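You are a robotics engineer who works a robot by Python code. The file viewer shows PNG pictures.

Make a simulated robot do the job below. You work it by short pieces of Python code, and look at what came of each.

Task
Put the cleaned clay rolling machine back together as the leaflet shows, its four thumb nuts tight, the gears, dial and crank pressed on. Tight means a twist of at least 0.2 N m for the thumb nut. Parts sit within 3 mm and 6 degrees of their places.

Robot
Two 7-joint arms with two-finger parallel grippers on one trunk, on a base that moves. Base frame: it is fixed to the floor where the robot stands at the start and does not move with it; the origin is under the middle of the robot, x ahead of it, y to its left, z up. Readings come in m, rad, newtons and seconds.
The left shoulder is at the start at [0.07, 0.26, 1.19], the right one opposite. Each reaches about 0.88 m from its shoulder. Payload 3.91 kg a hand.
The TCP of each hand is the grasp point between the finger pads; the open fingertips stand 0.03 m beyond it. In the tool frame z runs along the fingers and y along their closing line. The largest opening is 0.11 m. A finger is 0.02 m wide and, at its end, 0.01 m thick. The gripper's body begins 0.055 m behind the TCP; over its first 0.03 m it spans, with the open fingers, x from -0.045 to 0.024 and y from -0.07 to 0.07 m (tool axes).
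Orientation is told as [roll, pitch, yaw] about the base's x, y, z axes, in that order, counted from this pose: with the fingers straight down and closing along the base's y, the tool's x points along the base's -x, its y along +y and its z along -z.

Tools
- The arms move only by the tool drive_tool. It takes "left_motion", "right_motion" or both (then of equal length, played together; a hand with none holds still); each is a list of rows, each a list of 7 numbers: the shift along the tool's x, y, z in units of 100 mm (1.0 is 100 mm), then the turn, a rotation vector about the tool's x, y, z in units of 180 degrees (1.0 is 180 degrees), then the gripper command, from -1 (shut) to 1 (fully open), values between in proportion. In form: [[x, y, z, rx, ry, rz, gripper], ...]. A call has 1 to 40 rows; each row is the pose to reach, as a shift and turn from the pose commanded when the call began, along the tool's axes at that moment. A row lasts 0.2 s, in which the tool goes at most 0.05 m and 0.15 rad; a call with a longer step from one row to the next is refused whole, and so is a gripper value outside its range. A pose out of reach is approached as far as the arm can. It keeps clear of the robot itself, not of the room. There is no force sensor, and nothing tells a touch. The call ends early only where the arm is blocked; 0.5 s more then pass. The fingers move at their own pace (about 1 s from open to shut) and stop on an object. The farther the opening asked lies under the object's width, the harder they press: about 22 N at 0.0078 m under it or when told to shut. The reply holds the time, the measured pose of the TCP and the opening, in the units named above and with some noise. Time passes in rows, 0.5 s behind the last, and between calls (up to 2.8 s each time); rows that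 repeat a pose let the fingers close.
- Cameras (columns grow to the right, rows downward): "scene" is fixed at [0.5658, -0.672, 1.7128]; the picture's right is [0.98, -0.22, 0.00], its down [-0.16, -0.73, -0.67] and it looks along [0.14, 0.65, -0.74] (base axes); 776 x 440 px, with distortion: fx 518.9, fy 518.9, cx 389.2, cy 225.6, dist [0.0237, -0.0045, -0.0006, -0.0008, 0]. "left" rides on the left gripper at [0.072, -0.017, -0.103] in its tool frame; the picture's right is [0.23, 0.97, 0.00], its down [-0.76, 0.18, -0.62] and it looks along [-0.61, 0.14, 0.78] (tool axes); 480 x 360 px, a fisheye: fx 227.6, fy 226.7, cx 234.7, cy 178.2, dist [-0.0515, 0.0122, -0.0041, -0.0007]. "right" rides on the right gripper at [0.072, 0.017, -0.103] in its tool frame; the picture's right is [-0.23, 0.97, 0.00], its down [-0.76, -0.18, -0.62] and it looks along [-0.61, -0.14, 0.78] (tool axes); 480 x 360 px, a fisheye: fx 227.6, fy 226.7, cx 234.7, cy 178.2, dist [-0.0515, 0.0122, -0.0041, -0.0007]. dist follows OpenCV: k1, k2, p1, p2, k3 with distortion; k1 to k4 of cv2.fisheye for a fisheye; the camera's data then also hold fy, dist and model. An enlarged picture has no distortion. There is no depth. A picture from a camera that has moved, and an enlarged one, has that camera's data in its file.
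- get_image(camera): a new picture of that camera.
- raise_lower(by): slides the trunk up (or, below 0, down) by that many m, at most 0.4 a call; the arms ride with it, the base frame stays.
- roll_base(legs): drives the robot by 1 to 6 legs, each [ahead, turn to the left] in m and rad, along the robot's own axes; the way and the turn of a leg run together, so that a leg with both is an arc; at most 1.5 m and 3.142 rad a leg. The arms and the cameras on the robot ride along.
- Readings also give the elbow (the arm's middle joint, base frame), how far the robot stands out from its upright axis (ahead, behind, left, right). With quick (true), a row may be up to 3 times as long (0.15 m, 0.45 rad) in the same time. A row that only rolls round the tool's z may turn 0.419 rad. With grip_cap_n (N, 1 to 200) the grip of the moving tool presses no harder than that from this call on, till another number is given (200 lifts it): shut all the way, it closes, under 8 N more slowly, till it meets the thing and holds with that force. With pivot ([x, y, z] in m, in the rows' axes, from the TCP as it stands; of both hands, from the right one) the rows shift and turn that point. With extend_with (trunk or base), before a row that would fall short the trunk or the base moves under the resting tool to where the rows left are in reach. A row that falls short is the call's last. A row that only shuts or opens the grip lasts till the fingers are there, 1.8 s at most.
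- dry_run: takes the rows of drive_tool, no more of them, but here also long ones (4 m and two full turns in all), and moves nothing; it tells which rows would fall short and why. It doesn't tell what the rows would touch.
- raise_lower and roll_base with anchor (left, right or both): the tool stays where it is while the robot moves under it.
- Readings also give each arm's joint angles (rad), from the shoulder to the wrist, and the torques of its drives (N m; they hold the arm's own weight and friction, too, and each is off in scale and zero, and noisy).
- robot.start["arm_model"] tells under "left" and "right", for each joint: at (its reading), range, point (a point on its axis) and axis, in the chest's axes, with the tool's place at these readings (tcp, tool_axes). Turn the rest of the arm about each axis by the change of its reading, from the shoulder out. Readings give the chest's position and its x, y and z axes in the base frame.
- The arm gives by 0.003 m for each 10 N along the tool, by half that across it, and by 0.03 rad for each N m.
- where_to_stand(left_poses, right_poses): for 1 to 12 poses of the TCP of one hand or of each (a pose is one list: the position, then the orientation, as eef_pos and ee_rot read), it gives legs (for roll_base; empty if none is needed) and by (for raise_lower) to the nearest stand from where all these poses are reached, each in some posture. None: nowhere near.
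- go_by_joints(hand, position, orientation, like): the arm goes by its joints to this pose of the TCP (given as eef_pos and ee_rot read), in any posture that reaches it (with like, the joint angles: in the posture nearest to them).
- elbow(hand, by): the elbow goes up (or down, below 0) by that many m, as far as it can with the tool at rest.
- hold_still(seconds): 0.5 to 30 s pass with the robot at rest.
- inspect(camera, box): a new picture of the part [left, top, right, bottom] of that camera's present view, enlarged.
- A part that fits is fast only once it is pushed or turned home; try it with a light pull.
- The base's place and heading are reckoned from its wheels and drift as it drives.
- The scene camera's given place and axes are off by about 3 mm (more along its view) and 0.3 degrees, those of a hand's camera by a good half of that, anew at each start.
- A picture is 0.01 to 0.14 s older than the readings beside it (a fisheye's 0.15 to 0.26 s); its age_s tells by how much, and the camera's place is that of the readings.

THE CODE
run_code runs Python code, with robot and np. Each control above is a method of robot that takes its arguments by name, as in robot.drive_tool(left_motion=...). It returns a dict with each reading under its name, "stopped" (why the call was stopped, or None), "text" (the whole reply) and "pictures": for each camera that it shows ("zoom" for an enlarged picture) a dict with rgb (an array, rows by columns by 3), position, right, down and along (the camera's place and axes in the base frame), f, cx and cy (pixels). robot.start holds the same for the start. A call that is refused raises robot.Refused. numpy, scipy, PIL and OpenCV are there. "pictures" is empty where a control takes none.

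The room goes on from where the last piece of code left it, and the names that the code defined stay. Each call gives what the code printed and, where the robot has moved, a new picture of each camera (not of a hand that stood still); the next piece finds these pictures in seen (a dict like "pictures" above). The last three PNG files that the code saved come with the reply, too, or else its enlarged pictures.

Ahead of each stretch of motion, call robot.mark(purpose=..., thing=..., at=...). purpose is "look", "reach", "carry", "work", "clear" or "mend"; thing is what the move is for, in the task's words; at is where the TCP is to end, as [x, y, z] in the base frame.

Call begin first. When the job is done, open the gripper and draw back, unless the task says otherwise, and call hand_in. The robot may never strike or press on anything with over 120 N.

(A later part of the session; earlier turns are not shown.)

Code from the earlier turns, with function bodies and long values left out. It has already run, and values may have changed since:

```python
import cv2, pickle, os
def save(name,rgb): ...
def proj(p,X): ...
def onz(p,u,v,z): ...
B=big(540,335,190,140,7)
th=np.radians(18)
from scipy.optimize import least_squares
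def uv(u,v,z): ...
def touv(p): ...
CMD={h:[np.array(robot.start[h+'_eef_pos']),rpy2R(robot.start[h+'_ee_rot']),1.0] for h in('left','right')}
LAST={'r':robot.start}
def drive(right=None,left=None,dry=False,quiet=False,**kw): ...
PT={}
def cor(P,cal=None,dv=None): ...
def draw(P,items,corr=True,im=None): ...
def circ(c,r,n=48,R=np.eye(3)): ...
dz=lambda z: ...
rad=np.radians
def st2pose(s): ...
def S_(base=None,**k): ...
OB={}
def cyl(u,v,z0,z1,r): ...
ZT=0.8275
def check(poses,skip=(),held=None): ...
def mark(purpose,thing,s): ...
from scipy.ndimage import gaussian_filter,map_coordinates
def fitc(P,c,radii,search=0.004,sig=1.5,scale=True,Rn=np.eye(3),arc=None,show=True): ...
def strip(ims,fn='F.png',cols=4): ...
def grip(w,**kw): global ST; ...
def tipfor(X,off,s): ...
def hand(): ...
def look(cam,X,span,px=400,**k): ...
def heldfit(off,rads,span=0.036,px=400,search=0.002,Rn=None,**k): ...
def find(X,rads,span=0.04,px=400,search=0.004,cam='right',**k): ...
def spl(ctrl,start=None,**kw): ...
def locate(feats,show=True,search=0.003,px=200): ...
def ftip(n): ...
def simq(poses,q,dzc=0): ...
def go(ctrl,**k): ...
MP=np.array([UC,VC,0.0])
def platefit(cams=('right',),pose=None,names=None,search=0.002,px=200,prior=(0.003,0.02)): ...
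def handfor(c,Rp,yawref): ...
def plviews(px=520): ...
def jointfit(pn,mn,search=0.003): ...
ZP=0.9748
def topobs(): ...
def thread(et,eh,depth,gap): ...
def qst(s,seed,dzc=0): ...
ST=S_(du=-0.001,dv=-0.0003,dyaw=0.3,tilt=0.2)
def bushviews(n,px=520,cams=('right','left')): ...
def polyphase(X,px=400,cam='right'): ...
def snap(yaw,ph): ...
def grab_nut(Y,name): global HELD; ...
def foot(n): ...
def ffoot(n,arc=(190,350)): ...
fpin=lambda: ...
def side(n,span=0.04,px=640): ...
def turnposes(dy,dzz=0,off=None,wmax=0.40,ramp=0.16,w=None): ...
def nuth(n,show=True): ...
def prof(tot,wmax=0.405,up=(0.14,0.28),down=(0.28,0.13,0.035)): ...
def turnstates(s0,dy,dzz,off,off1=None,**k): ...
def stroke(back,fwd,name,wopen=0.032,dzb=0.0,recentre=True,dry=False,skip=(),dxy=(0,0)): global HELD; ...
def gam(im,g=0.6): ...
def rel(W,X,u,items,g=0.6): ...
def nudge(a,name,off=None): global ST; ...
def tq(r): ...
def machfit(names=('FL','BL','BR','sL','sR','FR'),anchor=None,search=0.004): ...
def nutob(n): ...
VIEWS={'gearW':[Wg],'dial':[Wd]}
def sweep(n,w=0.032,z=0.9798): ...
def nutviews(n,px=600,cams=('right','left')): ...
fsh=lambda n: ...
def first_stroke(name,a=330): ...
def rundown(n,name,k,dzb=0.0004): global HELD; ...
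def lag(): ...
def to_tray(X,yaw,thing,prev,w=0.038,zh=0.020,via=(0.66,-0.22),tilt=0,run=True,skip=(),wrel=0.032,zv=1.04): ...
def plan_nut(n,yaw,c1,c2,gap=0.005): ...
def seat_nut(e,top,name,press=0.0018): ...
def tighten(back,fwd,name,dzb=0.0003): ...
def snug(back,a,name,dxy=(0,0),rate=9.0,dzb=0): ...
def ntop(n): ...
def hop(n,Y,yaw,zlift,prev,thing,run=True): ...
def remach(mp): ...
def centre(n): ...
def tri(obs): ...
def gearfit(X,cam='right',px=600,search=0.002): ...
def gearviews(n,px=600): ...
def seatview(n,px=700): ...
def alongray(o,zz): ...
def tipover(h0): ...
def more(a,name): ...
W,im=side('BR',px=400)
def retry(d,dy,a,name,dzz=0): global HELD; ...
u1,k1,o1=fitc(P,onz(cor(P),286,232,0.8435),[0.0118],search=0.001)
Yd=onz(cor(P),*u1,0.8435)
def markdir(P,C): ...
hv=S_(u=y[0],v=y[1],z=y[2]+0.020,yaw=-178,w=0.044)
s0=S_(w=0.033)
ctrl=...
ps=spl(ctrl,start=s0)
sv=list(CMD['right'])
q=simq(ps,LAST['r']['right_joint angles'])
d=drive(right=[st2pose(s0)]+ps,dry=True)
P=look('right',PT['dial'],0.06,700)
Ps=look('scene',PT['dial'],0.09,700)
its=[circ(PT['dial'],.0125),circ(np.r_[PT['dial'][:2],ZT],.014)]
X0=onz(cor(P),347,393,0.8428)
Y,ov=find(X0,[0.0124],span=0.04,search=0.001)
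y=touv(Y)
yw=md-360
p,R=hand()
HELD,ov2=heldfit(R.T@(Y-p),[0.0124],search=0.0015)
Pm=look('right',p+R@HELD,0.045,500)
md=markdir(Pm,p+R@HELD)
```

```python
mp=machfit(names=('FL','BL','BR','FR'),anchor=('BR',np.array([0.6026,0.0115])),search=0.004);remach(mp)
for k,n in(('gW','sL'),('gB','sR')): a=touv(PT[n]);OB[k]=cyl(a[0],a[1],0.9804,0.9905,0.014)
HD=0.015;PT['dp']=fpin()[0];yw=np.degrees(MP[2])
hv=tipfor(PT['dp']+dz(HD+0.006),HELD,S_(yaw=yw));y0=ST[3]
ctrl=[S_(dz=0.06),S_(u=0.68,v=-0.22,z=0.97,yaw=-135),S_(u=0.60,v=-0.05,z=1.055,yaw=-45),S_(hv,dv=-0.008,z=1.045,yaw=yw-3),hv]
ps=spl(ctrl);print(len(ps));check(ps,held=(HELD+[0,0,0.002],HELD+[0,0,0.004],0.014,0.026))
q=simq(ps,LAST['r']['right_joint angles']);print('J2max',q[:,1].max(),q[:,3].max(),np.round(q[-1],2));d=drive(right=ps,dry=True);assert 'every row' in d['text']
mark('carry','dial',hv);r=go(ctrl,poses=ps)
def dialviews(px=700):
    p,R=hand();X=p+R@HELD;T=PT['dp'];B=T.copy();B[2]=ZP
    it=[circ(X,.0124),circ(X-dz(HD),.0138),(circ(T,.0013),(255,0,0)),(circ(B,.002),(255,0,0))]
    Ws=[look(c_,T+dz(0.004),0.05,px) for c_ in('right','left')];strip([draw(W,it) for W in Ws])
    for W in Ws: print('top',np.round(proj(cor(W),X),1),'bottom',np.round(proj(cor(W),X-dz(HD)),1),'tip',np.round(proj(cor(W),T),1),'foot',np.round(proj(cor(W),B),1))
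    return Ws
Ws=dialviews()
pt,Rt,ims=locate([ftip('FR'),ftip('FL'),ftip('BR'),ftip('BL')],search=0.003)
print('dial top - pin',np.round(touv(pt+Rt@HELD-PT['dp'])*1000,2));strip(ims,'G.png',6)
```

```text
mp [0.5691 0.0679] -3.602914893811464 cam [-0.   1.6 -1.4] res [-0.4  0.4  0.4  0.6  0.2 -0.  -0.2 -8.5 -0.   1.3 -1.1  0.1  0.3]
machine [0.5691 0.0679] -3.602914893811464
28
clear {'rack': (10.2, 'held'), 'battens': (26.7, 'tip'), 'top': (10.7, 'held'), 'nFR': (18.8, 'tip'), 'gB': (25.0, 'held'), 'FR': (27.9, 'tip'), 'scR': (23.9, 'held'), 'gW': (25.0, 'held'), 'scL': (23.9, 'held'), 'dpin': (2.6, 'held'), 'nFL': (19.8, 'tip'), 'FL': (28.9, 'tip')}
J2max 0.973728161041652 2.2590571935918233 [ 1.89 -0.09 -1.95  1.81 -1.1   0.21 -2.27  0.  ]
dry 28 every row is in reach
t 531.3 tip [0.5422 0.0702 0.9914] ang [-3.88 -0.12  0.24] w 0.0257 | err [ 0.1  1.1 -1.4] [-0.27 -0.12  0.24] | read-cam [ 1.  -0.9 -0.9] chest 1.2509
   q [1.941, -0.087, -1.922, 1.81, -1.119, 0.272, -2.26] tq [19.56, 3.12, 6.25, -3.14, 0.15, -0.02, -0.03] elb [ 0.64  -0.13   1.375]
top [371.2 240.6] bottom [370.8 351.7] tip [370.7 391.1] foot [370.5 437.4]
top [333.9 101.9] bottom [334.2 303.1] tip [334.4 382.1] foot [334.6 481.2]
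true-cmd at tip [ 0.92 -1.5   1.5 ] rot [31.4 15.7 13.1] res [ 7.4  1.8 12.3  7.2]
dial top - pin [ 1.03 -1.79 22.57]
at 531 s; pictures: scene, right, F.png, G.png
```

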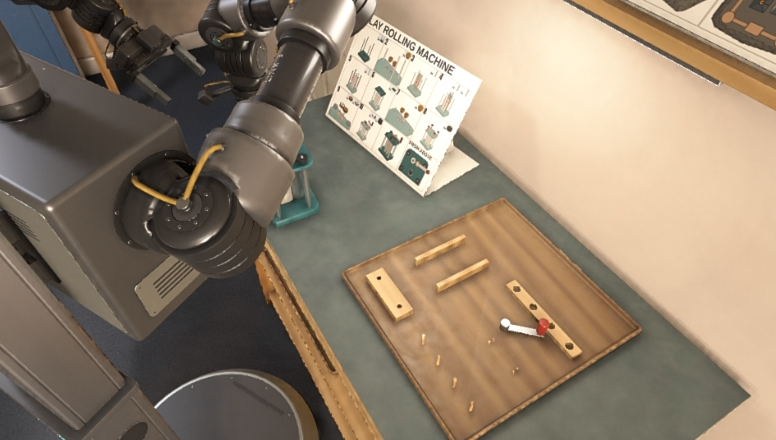

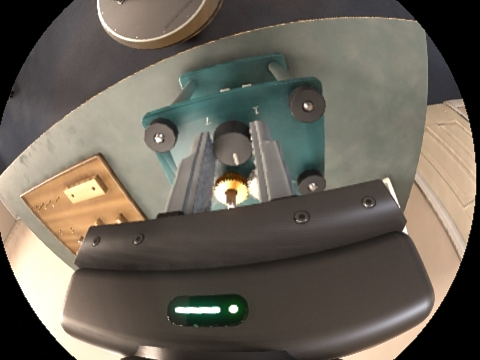

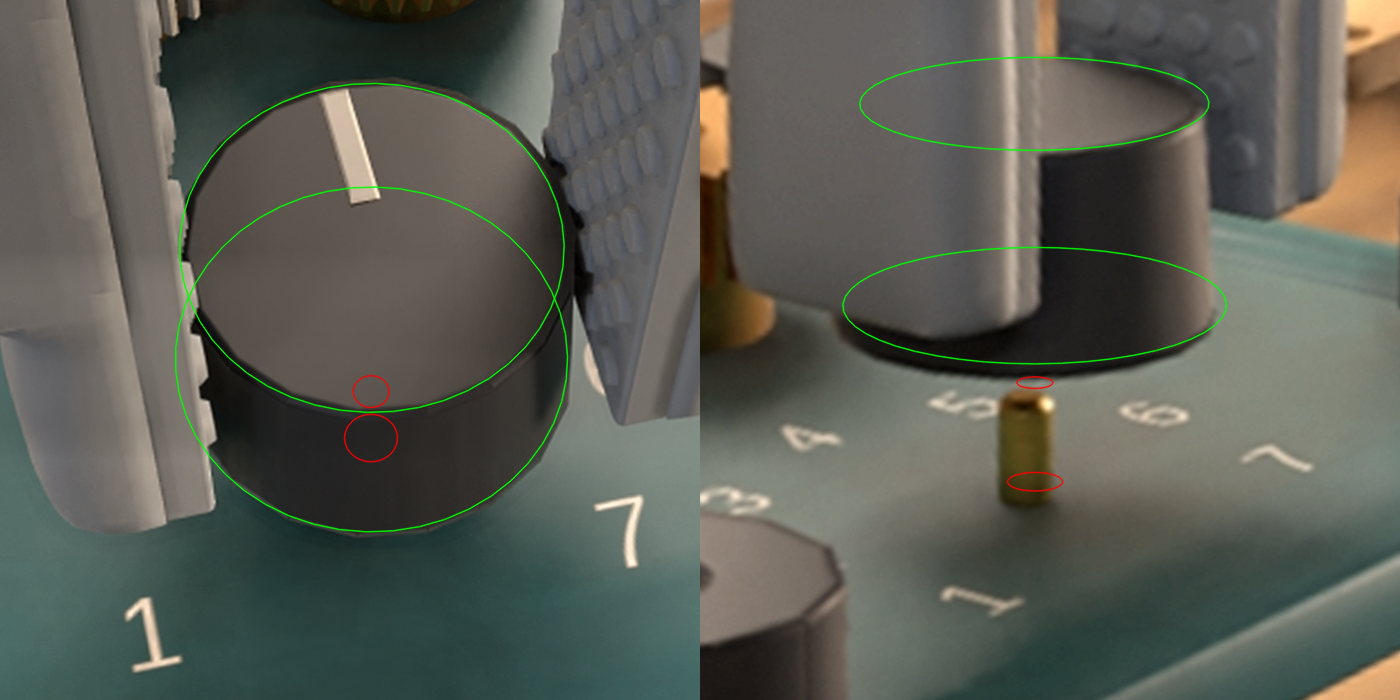

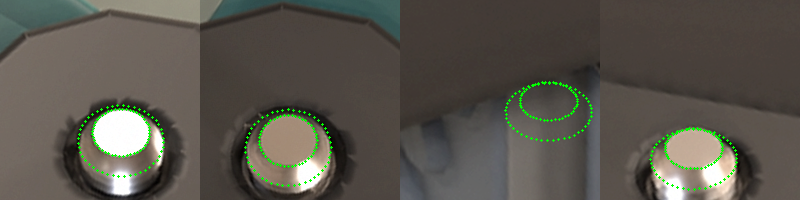

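```python
HELD,ov=heldfit(HELD,[0.0126],search=0.001)
pt,Rt,ims=locate([ftip('FR'),ftip('FL'),ftip('BL')],search=0.003)
X=pt+Rt@HELD;e=touv(X-PT['dp']);print('dial top - pin',np.round(e*1000,2))
Q=cor(Ws[1]);print('left axis',touv(Q['right']),'predicted left px offset',(proj(Q,X-dz(HD))-proj(Q,PT['dp'])),'seen',(327-326,376-61-395))
print('mark',markdir(look('right',hand()[0]+hand()[1]@HELD,0.04,500),hand()[0]+hand()[1]@HELD))
strip(ims+[cv2.resize(ov,(200,200))],'G.png',6)
```

```text
held [-1.61 -0.25 19.4 ] was [-2.09  0.51 19.4 ] scale 1.0
true-cmd at tip [ 0.33 -1.07  2.52] rot [-0.1 -0.7 -1.7] res [0.  0.1 0.2]
dial top - pin [-0.2  -1.8  23.52]
left axis [-0.8282 -0.5604 -0.0008] predicted left px offset [  16.1373 -118.2168] seen (1, -80)
mark 358.73855240240454
at 531 s; pictures: G.png
```

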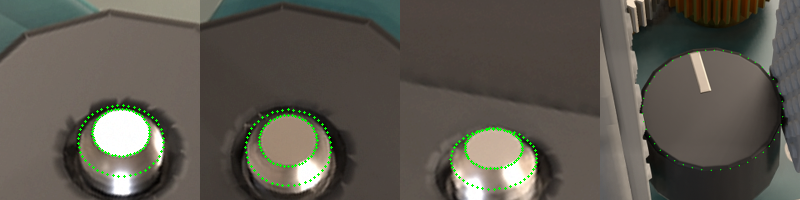

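```python
obs=[]
for X,rads,arc,span in [ftip('FR'),ftip('FL'),ftip('BL')]:
    P=look('right',X,span,300);u,k,ov=fitc(P,X,rads[:1],search=0.003,scale=False,arc=arc,sig=1.5);obs.append((P,X,u));ims.append(ov)
p,R=hand();X0=p+R@np.array([-0.00209,0.00051,0.0194]);uD=proj(cor(Ws[0]),X0)+np.array([5,-2.5]);QL=cor(Ws[1])
def f(x):
    o=[(proj(cor(P,dv=x[:6]),X)-u)/(300/14)/0.15 for P,X,u in obs]
    D=X0+x[6:9];o.append((proj(cor(Ws[0],dv=x[:6]),D)-uD)/14/0.2)
    o.append((proj(QL,D-dz(HD))-proj(QL,PT['dp'])-np.array([1,-80]))/14/np.array([0.15,0.3]))
    return np.r_[np.concatenate(o),x[:3]/0.003,x[3:6]/0.005]
s=least_squares(f,np.zeros(9),x_scale=0.001);e=touv(X0+s.x[6:9]-PT['dp']);print(np.round(e*1000,2),np.round(s.fun,1))
print('sd',np.round(np.sqrt(np.diag(np.linalg.inv(s.jac.T@s.jac)))[6:]*1000,2));strip([i for i in ims[-3:]],'G.png')
```

```text
[ 1.61 -2.16 20.61] [-0.6 -0.5 -0.4 -0.7  0.1 -0.1  1.1  1.4 -1.3 -1.2 -0.4  0.6 -0.5 -0.3  0.3  0.4]
sd [0.29 0.21 0.34]
at 531 s; pictures: G.png
```

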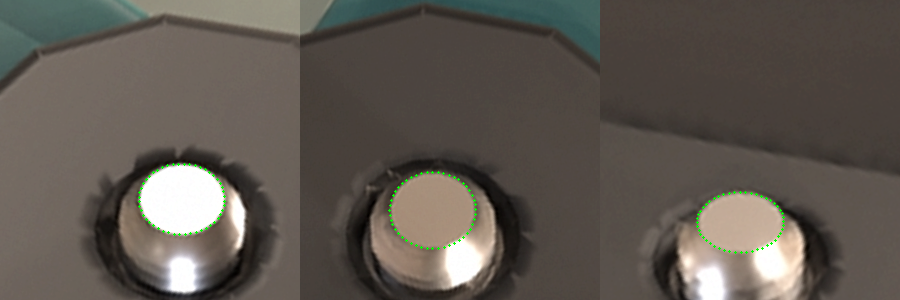

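```python
HELD=R.T@(X0-p)+np.array([-0.0003,-0.0003,0])
a=S_(d=[-0.0015,0.002,-0.002]);b=S_(a,z=ST[2]-0.0132)
mark('carry','dial',b);r=go([a,S_(a,dz=-0.001),S_(a,dz=-0.004),b],v0=0.002,acc=0.001,vmax=0.004)
def dialseat(px=700):
    B=PT['dp'].copy();B[2]=ZP;W=look('left',B+dz(0.006),0.05,px);W2=look('right',B+dz(0.008),0.07,px);return [W['rgb'],W2['rgb']]
strip(dialseat())
```

```text
t 533.0 tip [0.5415 0.0711 0.9785] ang [-3.98 -0.37  0.22] w 0.0257 | err [ 0.9  0.  -1.1] [-0.38 -0.37  0.22] | read-cam [ 1.7 -0.8  0.3] chest 1.2512
   q [1.918, -0.096, -1.937, 1.801, -1.114, 0.248, -2.26] tq [16.73, 1.95, 5.61, -2.93, 0.8, 0.06, -0.09] elb [ 0.639 -0.126  1.37 ]
at 533 s; pictures: scene, right, F.png
```

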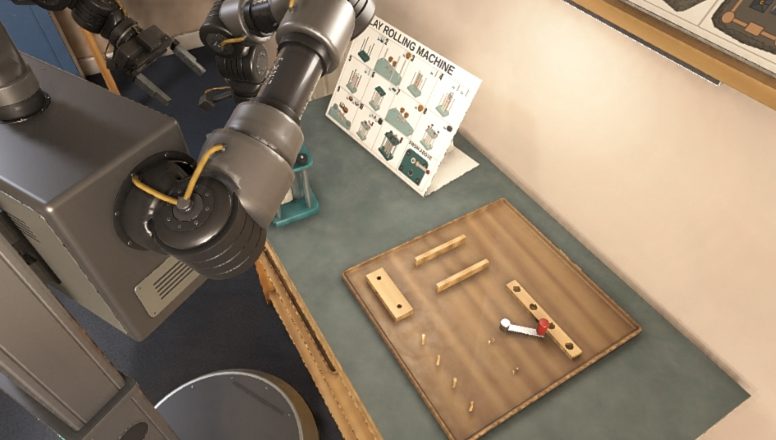

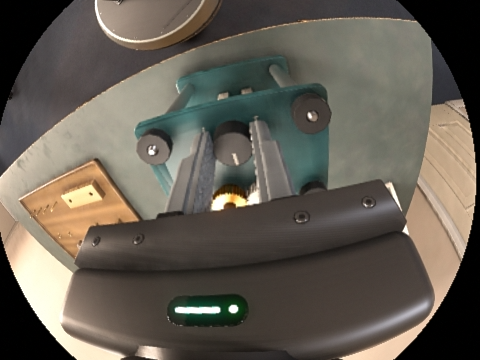

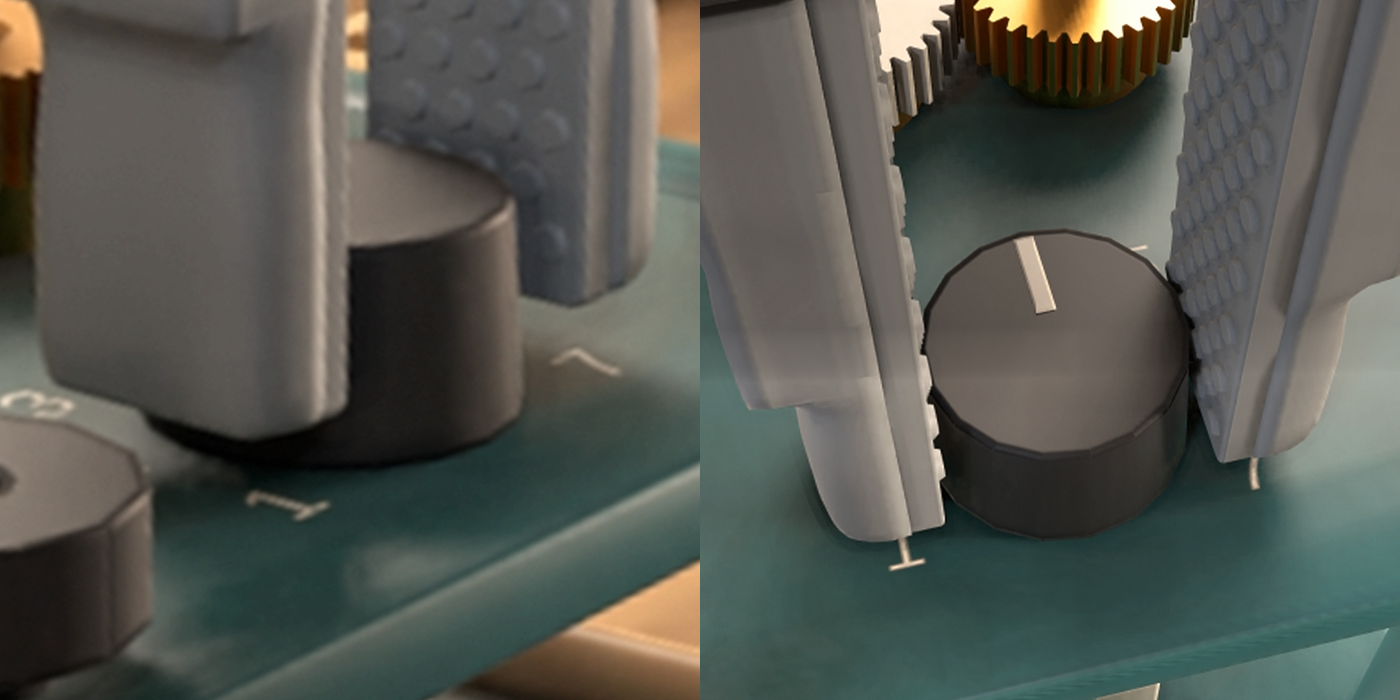

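```python
def markaxis(C):
    P=look('right',C,0.034,600);im=P['rgb'].astype(float).min(2);Q=cor(P)
    from scipy.ndimage import label
    m=im>(np.percentile(im[200:400,200:400],30)+70);lb,n=label(m);c0=proj(Q,C);best=None
    for k in range(1,n+1):
        yy,xx=np.nonzero(lb==k)
        if 500<len(yy)<12000:
            d=np.hypot(xx.mean()-c0[0],yy.mean()-c0[1])
            if best is None or d<best[0]: best=(d,xx,yy)
    pts=np.array([touv(onz(Q,x,y,C[2]))[:2] for x,y in zip(best[1][::5],best[2][::5])]);m_=pts.mean(0);w,v=np.linalg.eigh(np.cov(pts.T));a=v[:,1]*np.sign(v[:,1]@(m_-touv(C)[:2]))
    return np.degrees(np.arctan2(a[1],a[0]))
def machdir():
    ys=[touv(find(PT[n]+dz(0),[0.002],span=0.016,px=240,search=0.0035,scale=False)[0]) for n in('FR','FL')];d=ys[1]-ys[0]
    return np.degrees(np.arctan2(d[1],d[0]))-90,np.hypot(*d[:2])
p,R=hand();print('mark',markaxis(p+R@HELD),'machine',machdir())
```

```text
found [0.5276 0.0186 0.9903] shift [-1.1  2.3  0. ] scale 1
found [0.5341 0.1252 0.9903] shift [-1.5  1.1  0. ] scale 1
mark -2.341902290467983 machine (np.float64(-3.439398178612251), np.float64(0.10675907357330601))
at 533 s; pictures: 2995_zoom.png, 2998_zoom.png, 3001_zoom.png
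```

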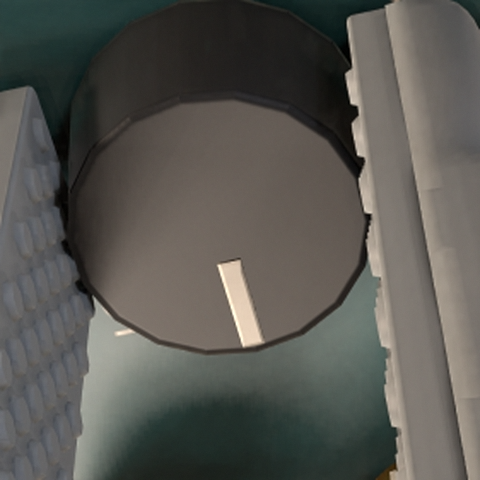

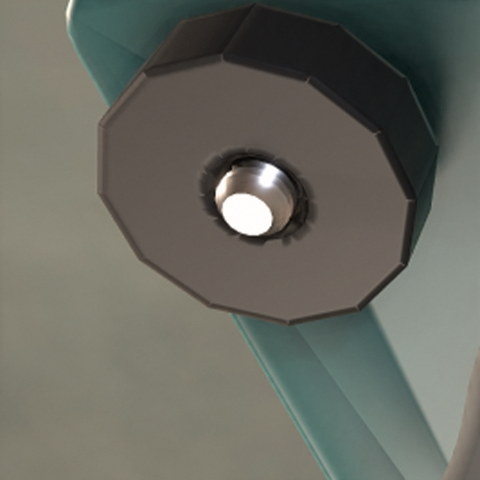

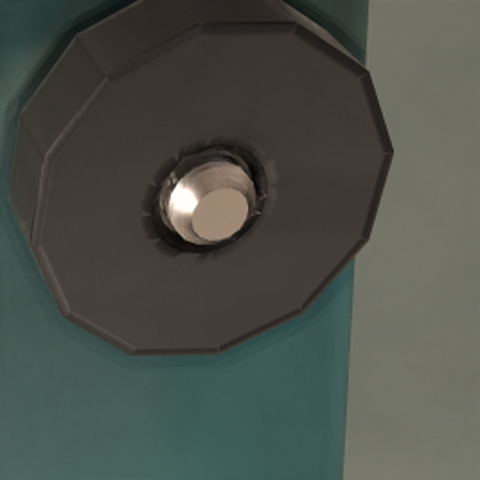

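```python
Z0=ST[2]
b=S_(dz=-0.005,dyaw=-0.6);mark('work','dial',b);r=go([b],v0=0.002,acc=0.001,vmax=0.003)
heldfit(HELD,[0.0126],search=0.0015);i1=dialseat(520)
b=S_(z=Z0+0.0036);mark('work','dial',b);r=go([b],v0=0.003,acc=0.002,vmax=0.005)
heldfit(HELD,[0.0126],search=0.0015);i2=dialseat(520);strip([i1[0],i2[0],i1[1],i2[1]],cols=2)
```

```text
t 533.8 tip [0.5415 0.0711 0.9785] ang [-3.99 -0.44  0.27] w 0.0257 | err [0.9 0.1 3.9] [ 0.22 -0.44  0.27] | read-cam [ 1.6 -0.7  0.2] chest 1.2509
   q [1.916, -0.098, -1.937, 1.796, -1.114, 0.25, -2.262] tq [14.25, 0.57, 3.61, -2.4, 1.17, -0.55, -0.04] elb [ 0.642 -0.125  1.366]
held [-2.08 -0.36 19.4 ] was [-2.39  0.21 19.4 ] scale 0.991
t 534.8 tip [0.5429 0.0708 0.9794] ang [-4.26 -0.02  0.1 ] w 0.0257 | err [ 2.3 -0.3 -3.8] [-0.06 -0.02  0.1 ] | read-cam [ 0.3 -0.5 -0.3] chest 1.2502
   q [1.918, -0.093, -1.934, 1.803, -1.114, 0.25, -2.255] tq [20.1, 2.63, 7.37, -4.04, 0.87, -0.35, 0.07] elb [ 0.641 -0.125  1.369]
held [-2.06 -0.36 19.4 ] was [-2.39  0.21 19.4 ] scale 0.992
at 535 s; pictures: scene, F.png
```

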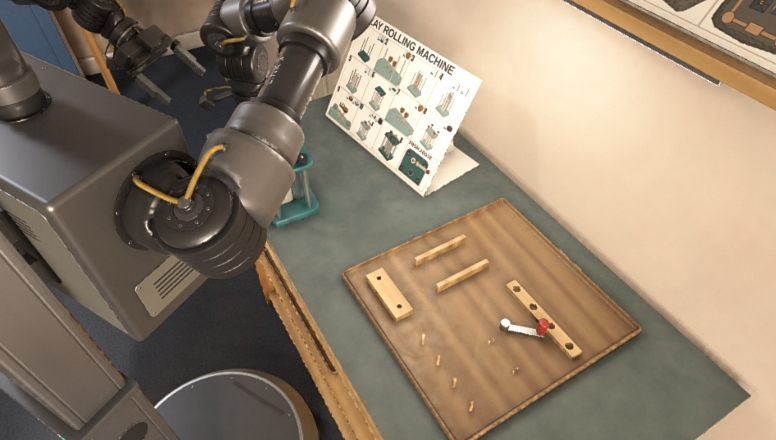

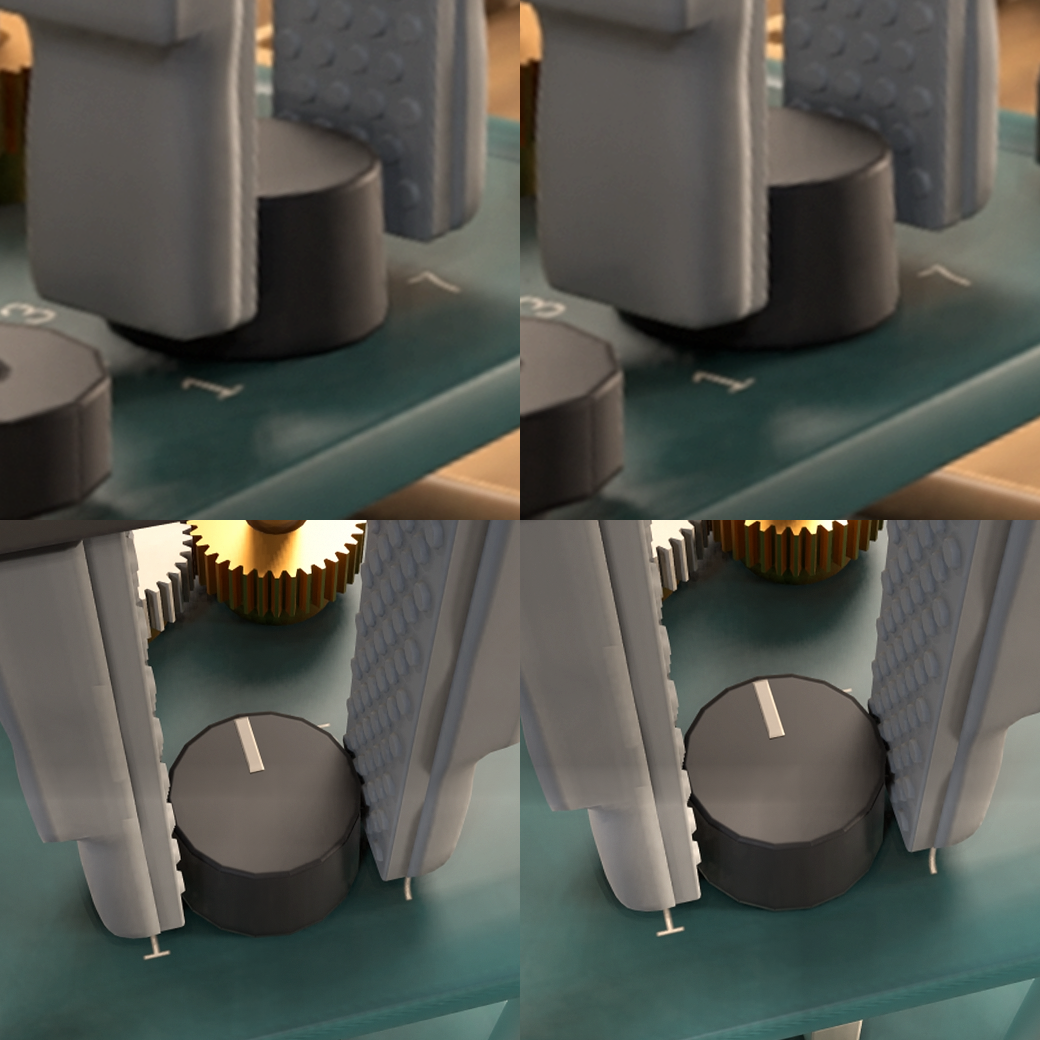

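```python
A_,B_=VIEWS['hub']
uA=np.array([316.5,311.5]);uB=np.array([306.5,233.5])
Hc=tri([(A_,uA),(B_,uB)]);print('hub top',touv(Hc))
Ps=look('scene',uv(0.815,-0.493,0.85),0.12,600)
Hd=onz(cor(B_),289,355,0.873);print('handle',touv(Hd))
d=touv(Hd-Hc);az=np.degrees(np.arctan2(d[1],d[0]));print(az,np.hypot(*d[:2]))
def crankitems(H,az,L=0.065,hh=0.018):
    e=np.array([np.cos(rad(az)+th),np.sin(rad(az)+th),0]);n=np.array([-e[1],e[0],0]);b=H-dz(hh)
    arm=np.array([b+e*a+n*c+dz(0.005) for a,c in[(0.008,.006),(L+.007,.006),(L+.007,-.006),(0.008,-.006)]])
    return [circ(H,.0085),circ(b,.0085),arm,circ(b+e*L+dz(0.045),.008)]
strip([draw(P,crankitems(Hc,az)) for P in(A_,B_,Ps)])
```

```text
hub top [ 0.7921 -0.4717  0.8445]
handle [ 0.8434 -0.5192  0.873 ]
-42.77881079227997 0.06990573917251565
at 535 s; pictures: F.png
```

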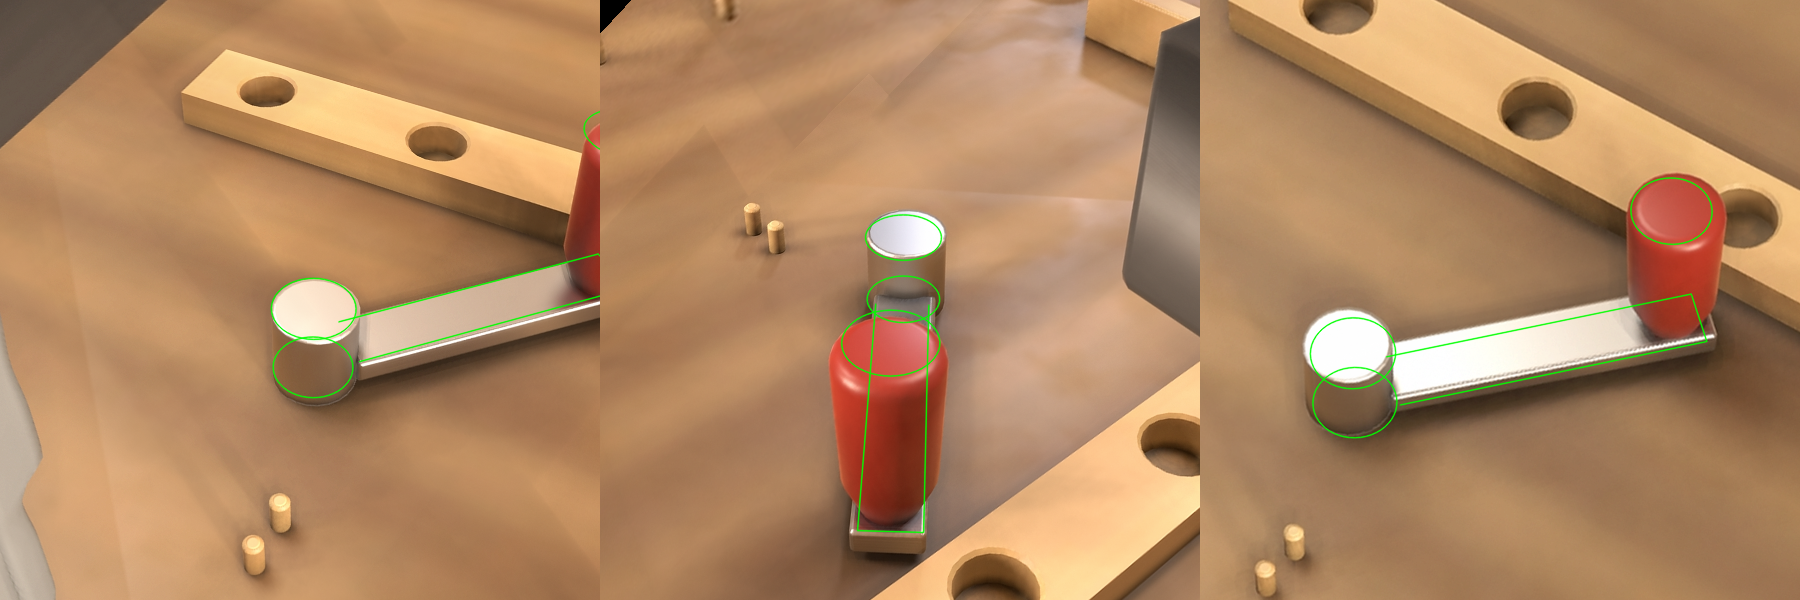

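```python
a=touv(PT['dp']);OB['dial']=cyl(a[0],a[1],ZP,ZP+0.0155,0.0135);OB.pop('dpin')
PT['hub']=uv(0.7922,-0.4715,0.8465);y=touv(PT['hub'])
s1=S_(dz=-0.0022);s0=S_(s1,w=0.035)
hv=S_(u=y[0],v=y[1],z=y[2]+0.020,yaw=-45,w=0.035)
ctrl=[S_(s0,dz=0.05),S_(s0,z=1.055,dv=-0.06,du=0.02,dyaw=-5),S_(hv,u=0.74,v=-0.29,z=1.01,yaw=-32),S_(hv,du=-0.003,dv=0.005,z=0.93),hv]
ps=spl(ctrl,start=s0);print(len(ps));sv=list(CMD['right']);CMD['right']=list(st2pose(s0));check(ps);CMD['right']=sv
q=simq(ps,LAST['r']['right_joint angles']);print('J2max',q[:,1].max(),q[:,3].max(),np.round(q[-1],2));d=drive(right=[st2pose(s0)]+ps,dry=True);assert 'every row' in d['text'] and q[:,1].max()<1.45 and q[:,6].min()>-2.95
mark('clear','dial',s0);go([s0],poses=[st2pose(s1),st2pose(s1),st2pose(s0)])
mark('reach','crank',hv);r=go(ctrl)
Y,ov=find(PT['hub'],[0.0087],span=0.035,px=500,search=0.003)
P=look('right',Y+uv(0.02,-0.02,0)-uv(0,0,0),0.11,500);B=PT['dp'].copy();B[2]=ZP;W=look('left',B+dz(0.008),0.1,500)
strip([draw(look('right',Y-dz(0.008),0.045,500),crankitems(Y,-45,0.069,0.02)),draw(P,crankitems(Y,-45,0.069,0.02)),W['rgb']])
```

```text
20
clear {'FL': (22.4, 'tip'), 'FR': (24.6, 'tip'), 'scR': (22.0, 'tip'), 'scL': (22.1, 'tip'), 'sFL': (27.7, 'tip'), 'sFR': (29.3, 'tip'), 'top': (12.1, 'tip'), 'nFR': (15.2, 'tip'), 'nFL': (13.1, 'tip'), 'gW': (29.6, 'tip'), 'dial': (3.4, 'tip'), 'hub': (21.1, 'tip')}
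J2max 1.2963618586551162 2.232572884672362 [ 1.93  1.23 -2.56  1.71 -0.92  0.03 -2.99  0.  ]
dry 21 every row is in reach
Traceback (most recent call last):
  File "code214", line 7, in <module>
    q=simq(ps,LAST['r']['right_joint angles']);print('J2max',q[:,1].max(),q[:,3].max(),np.round(q[-1],2));d=drive(right=[st2pose(s0)]+ps,dry=True);assert 'every row' in d['text'] and q[:,1].max()<1.45 and q[:,6].min()>-2.95
                                                                                                                                                          ^^^^^^^^^^^^^^^^^^^^^^^^^^^^^^^^^^^^^^^^^^^^^^^^^^^^^^^^^^^^^^^^^^^^^
AssertionError
at 535 s; pictures: scene
```

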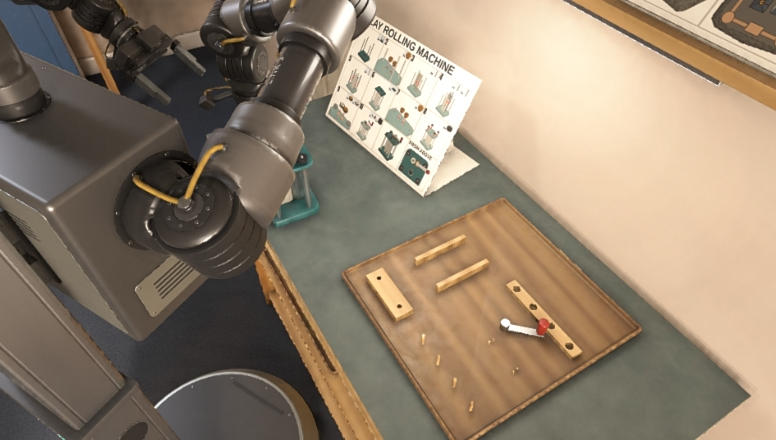

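```python
hv=S_(u=y[0],v=y[1],z=y[2]+0.020,yaw=-56,w=0.035)
ctrl=[S_(s0,dz=0.05),S_(s0,z=1.055,dv=-0.06,du=0.02,dyaw=-14),S_(hv,u=0.74,v=-0.29,z=1.01,yaw=-48),S_(hv,du=-0.003,dv=0.005,z=0.93),hv]
ps=spl(ctrl,start=s0);print(len(ps))
q=simq(ps,LAST['r']['right_joint angles']);print('J2max',q[:,1].max(),q[:,6].min(),np.round(q[-1],2));d=drive(right=[st2pose(s0)]+ps,dry=True);assert 'every row' in d['text'] and q[:,1].max()<1.45 and q[:,6].min()>-2.98
mark('clear','dial',s0);go([s0],poses=[st2pose(s1),st2pose(s1),st2pose(s0)])
mark('reach','crank',hv);r=go(ctrl)
Y,ov=find(PT['hub'],[0.0087],span=0.035,px=500,search=0.003)
P=look('right',Y+uv(0.02,-0.02,0)-uv(0,0,0),0.11,500);B=PT['dp'].copy();B[2]=ZP;W=look('left',B+dz(0.008),0.1,500)
strip([draw(look('right',Y-dz(0.008),0.045,500),crankitems(Y,-45,0.069,0.02)),draw(P,crankitems(Y,-45,0.069,0.02)),W['rgb']])
```

```text
20
J2max 1.3007248513294816 -2.859622464486523 [ 1.81  1.28 -2.36  1.69 -1.01  0.   -2.86  0.  ]
dry 21 every row is in reach
t 535.9 tip [0.5413 0.0728 0.9793] ang [-4.13 -0.14  0.4 ] w 0.0348 | err [ 0.7  1.8 -1.7] [ 0.07 -0.14  0.4 ] | read-cam [ 1.1 -1.3 -0.9] chest 1.2503
   q [1.916, -0.099, -1.936, 1.796, -1.114, 0.251, -2.257] tq [20.12, 3.62, 6.44, -2.62, 0.11, 0.11, -0.02] elb [ 0.641 -0.12   1.367]
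t 540.0 tip [ 0.7929 -0.4711  0.8668] ang [-56.26  -0.09   0.15] w 0.0348 | err [0.7 0.4 0.3] [-0.26 -0.09  0.15] | read-cam [ 0.2 -1.4 -0.1] chest 1.2486
   q [1.878, 1.312, -2.314, 1.724, -1.124, 0.009, -2.852] tq [12.04, -5.15, 6.45, -1.09, 0.21, 0.0, -0.01] elb [ 0.632 -0.611  1.264]
found [ 0.7906 -0.4689  0.8465] shift [-1.6  2.6  0. ] scale 1.011
at 540 s; pictures: scene, right, F.png
```

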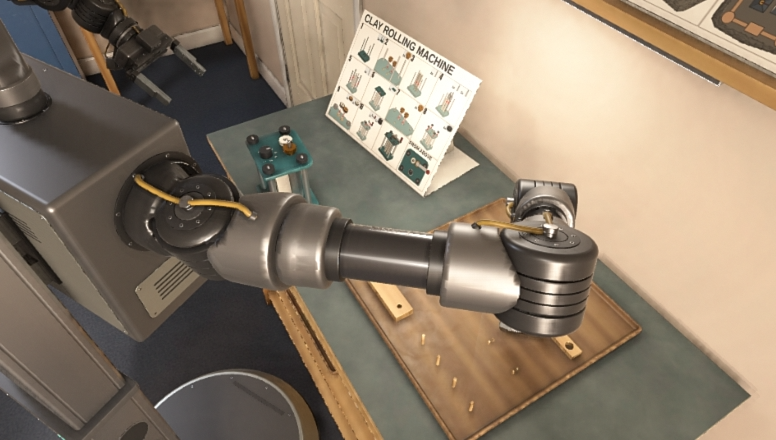

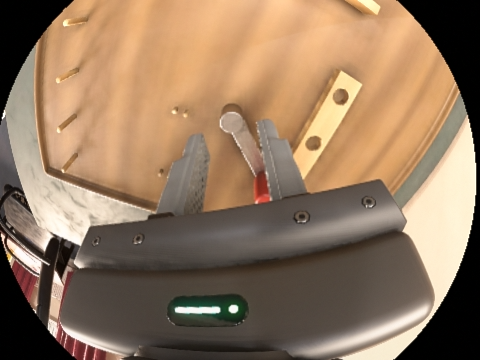

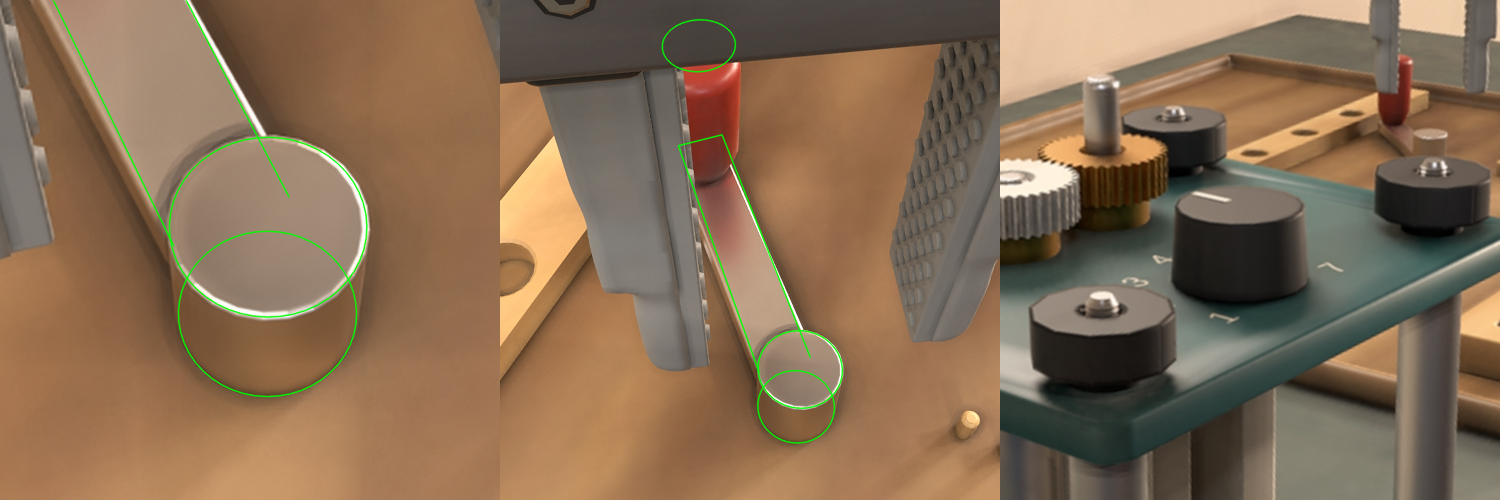

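```python
P=look('right',Y,0.024,900);Q=cor(P);im=gaussian_filter(P['rgb'].astype(float).mean(2),1.5)
a=np.linspace(0,2*np.pi,720,endpoint=False);rs=np.arange(0.0078,0.0094,0.00001)
G=np.array([map_coordinates(im,proj(Q,Y+np.c_[r_*np.cos(a+th),r_*np.sin(a+th),0*a])[:,::-1].T,order=1) for r_ in rs])
dG=abs(np.gradient(G,axis=0));rr=rs[np.argmax(gaussian_filter(dG,(2,1)),0)];rr=rr-gaussian_filter(rr,20,mode='wrap');rr=np.clip(rr,-1.5e-4,1.5e-4)
for n in(10,12,14,16,18,20,24): z=(rr*np.exp(1j*n*a)).mean();print(n,round(abs(z)*1e6,1),'vertex at',round(np.degrees(np.angle(z))/n%(360/n),1))
save('F.png',P['rgb'])
```

```text
10 12.9 vertex at 8.9
12 13.7 vertex at 23.5
14 8.7 vertex at 9.0
16 7.8 vertex at 7.2
18 5.0 vertex at 10.1
20 12.8 vertex at 3.3
24 8.8 vertex at 2.0
at 540 s; pictures: F.png
```

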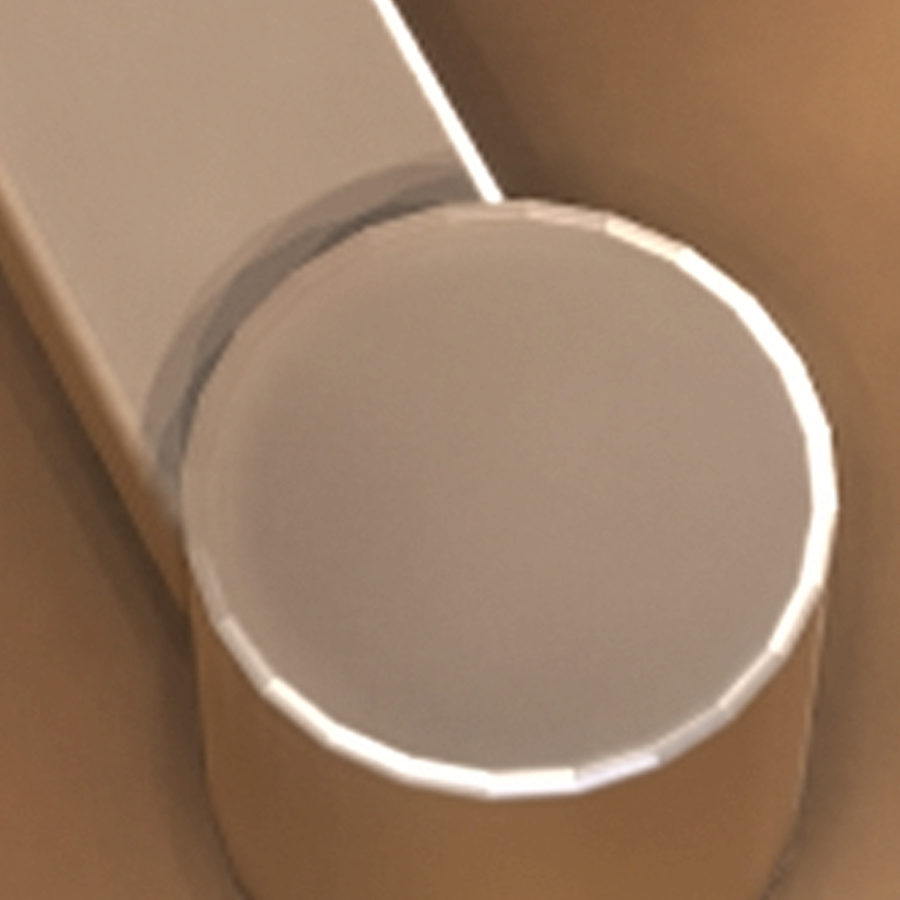

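```python
y=touv(Y);r=go([S_(u=y[0],v=y[1],dz=-0.008,yaw=-58),S_(u=y[0],v=y[1],z=0.8330,yaw=-58)]);r=grip(0)
p,R=hand();HELD,ov2=heldfit(R.T@(Y-p),[0.0087],search=0.002,span=0.03,px=500)
X=p+R@HELD;P=look('right',X+uv(0.02,-0.02,-0.01)-uv(0,0,0),0.09,800)
OB.pop('hub');OB.pop('handle');strip([ov2,draw(P,crankitems(X,-45,0.069,0.02))])
```

```text
t 541.1 tip [ 0.7899 -0.4706  0.8334] ang [-57.85  -0.15   0.16] w 0.0348 | err [-0.6 -1.7  0.4] [ 0.15 -0.15  0.16] | read-cam [ 0.6  1.8 -0.6] chest 1.2486
   q [1.772, 1.281, -2.32, 1.693, -1.016, -0.01, -2.822] tq [11.87, -3.54, 6.14, -1.54, 0.21, 0.06, -0.09] elb [ 0.642 -0.602  1.253]
t 541.9 tip [ 0.789  -0.4695  0.8344] ang [-58.28  -0.11   0.23] w 0.0171 | err [-1.6 -0.6  1.4] [-0.28 -0.11  0.23] | read-cam [ 1.6  0.6 -2. ] chest 1.2486
   q [1.77, 1.281, -2.32, 1.693, -1.016, -0.01, -2.813] tq [12.46, -3.14, 6.1, -1.06, 0.12, -0.04, -0.06] elb [ 0.645 -0.601  1.254]
held [-1.82  0.19 16.5 ] was [-0.   0.  16.5] scale 1.005
at 542 s; pictures: scene, right, F.png
```

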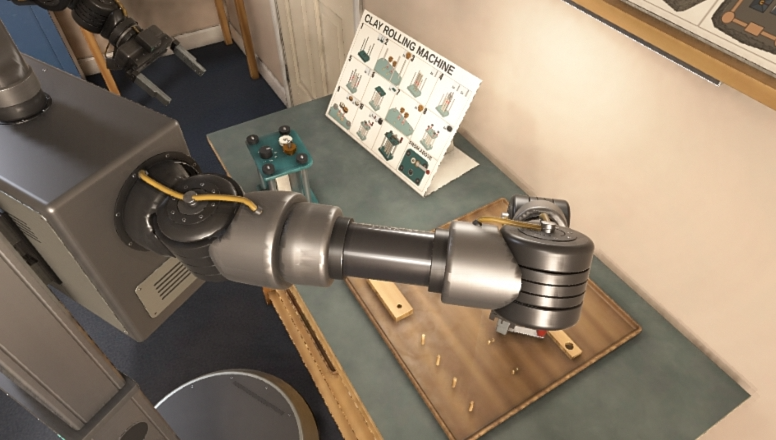

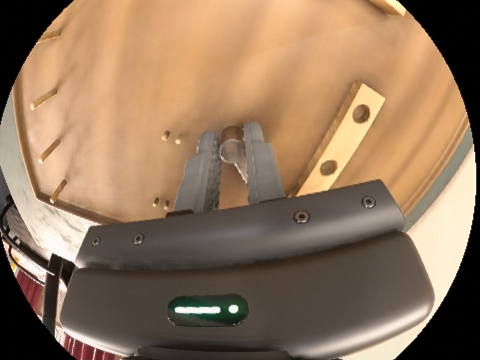

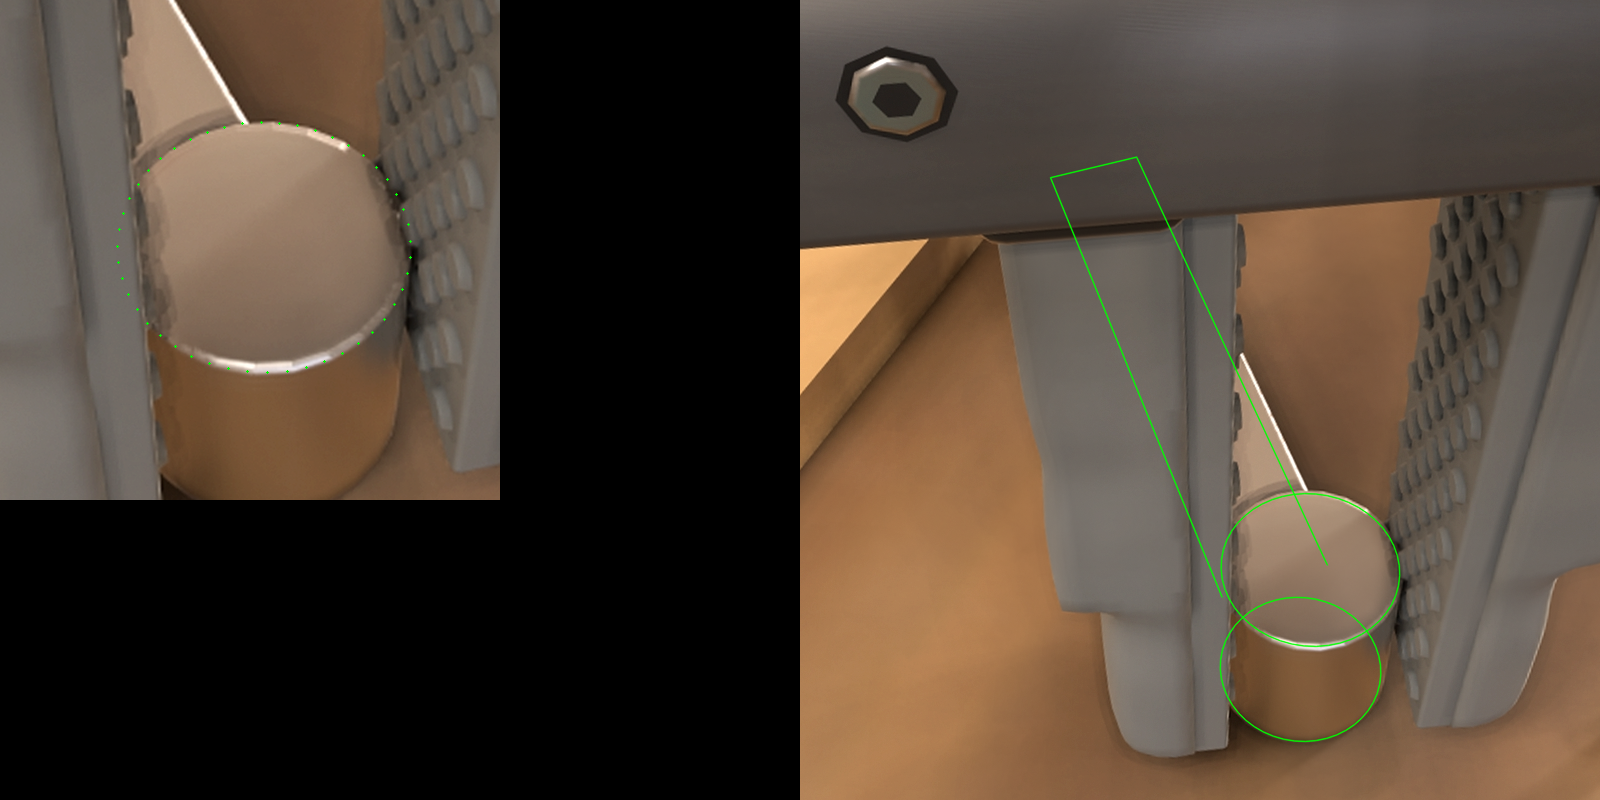

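```python
Q=cor(P);zA=X[2]-0.015;d=touv(onz(Q,442,354,zA)-onz(Q,507,491,zA));az=np.degrees(np.arctan2(d[1],d[0]));AREL=az-ST[3];print('arm',az,AREL)
HC=0.020;yw=-90+np.degrees(MP[2])-AREL
hv=tipfor(PT['sR']+dz(HC+0.008),HELD,S_(yaw=yw))+np.array([-0.001,-0.002,0,0,0,0,0])
ctrl=[S_(dz=0.07),S_(u=0.77,v=-0.36,z=0.97,yaw=-68),S_(u=0.66,v=-0.08,z=1.08,yaw=-98),S_(hv,dv=-0.008,z=1.07),hv]
ps=spl(ctrl,acc=0.009);print(len(ps));ea=np.array([-np.cos(rad(AREL)),np.sin(rad(AREL)),0])
p,R=hand();eW=R.T@np.array([np.cos(rad(az)+th),np.sin(rad(az)+th),0]);print(eW)
check(ps,held=(HELD+[0,0,0.012],HELD+eW*0.07+[0,0,0.012],0.009,0.018))
q=simq(ps,LAST['r']['right_joint angles']);print('J2max',q[:,1].max(),q[:,6].min(),np.round(q[-1],2));d=drive(right=ps,dry=True);assert 'every row' in d['text'] and q[:,1].max()<1.45
mark('carry','crank',hv);r=go(ctrl,poses=ps)
def crankviews(px=600):
    p,R=hand();X=p+R@HELD;T=PT['sR'];B=T.copy();B[2]=0.9905
    it=crankitems(X,ST[3]+AREL,0.069,HC)+[(circ(T,.0025),(255,0,0)),(circ(T-dz(.0015),.004),(255,0,0)),(circ(B,.014),(255,0,0))]
    Ws=[look('right',T+dz(0.006),0.05,px),look('left',T+dz(0.008),0.05,px),look('left',T+dz(0.02)+uv(0,-0.03,0)-uv(0,0,0),0.12,px)];strip([draw(W,it) for W in Ws])
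    for W in Ws[:2]: print('top',np.round(proj(cor(W),X),1),'bottom',np.round(proj(cor(W),X-dz(HC)),1),'tip',np.round(proj(cor(W),T),1),'gear',np.round(proj(cor(W),B),1))
    return Ws
Ws=crankviews()
```

```text
arm -45.01745303158945 12.982546968410553
20
[-0.9744  0.2247  0.    ]
clear {'nBR': (25.8, 'held'), 'BR': (24.9, 'held'), 'gB': (23.2, 'held'), 'rR': (9.7, 'held'), 'gW': (27.2, 'held')}
J2max 1.2895736759647212 -2.8190515359688586 [ 1.88  0.03 -1.87  1.77 -1.23  0.24 -0.63  0.  ]
dry 20 every row is in reach
t 546.3 tip [0.5935 0.0532 1.0189] ang [-106.69   -0.14   -0.02] w 0.0171 | err [ 1.   1.1 -2.2] [-0.1  -0.14 -0.02] | read-cam [ 0.7 -0.3 -0.5] chest 1.2485
   q [1.983, 0.026, -1.922, 1.778, -1.155, 0.337, -0.607] tq [20.3, 2.32, 6.14, -3.52, 0.17, 0.12, -0.1] elb [ 0.659 -0.167  1.393]
top [318.1 149.7] bottom [316.5 278. ] tip [317.3 344.8] gear [316.3 420.8]
top [314.2  49. ] bottom [314.3 283.4] tip [290.3 378.4] gear [290.5 562.4]
at 546 s; pictures: scene, right, F.png
```

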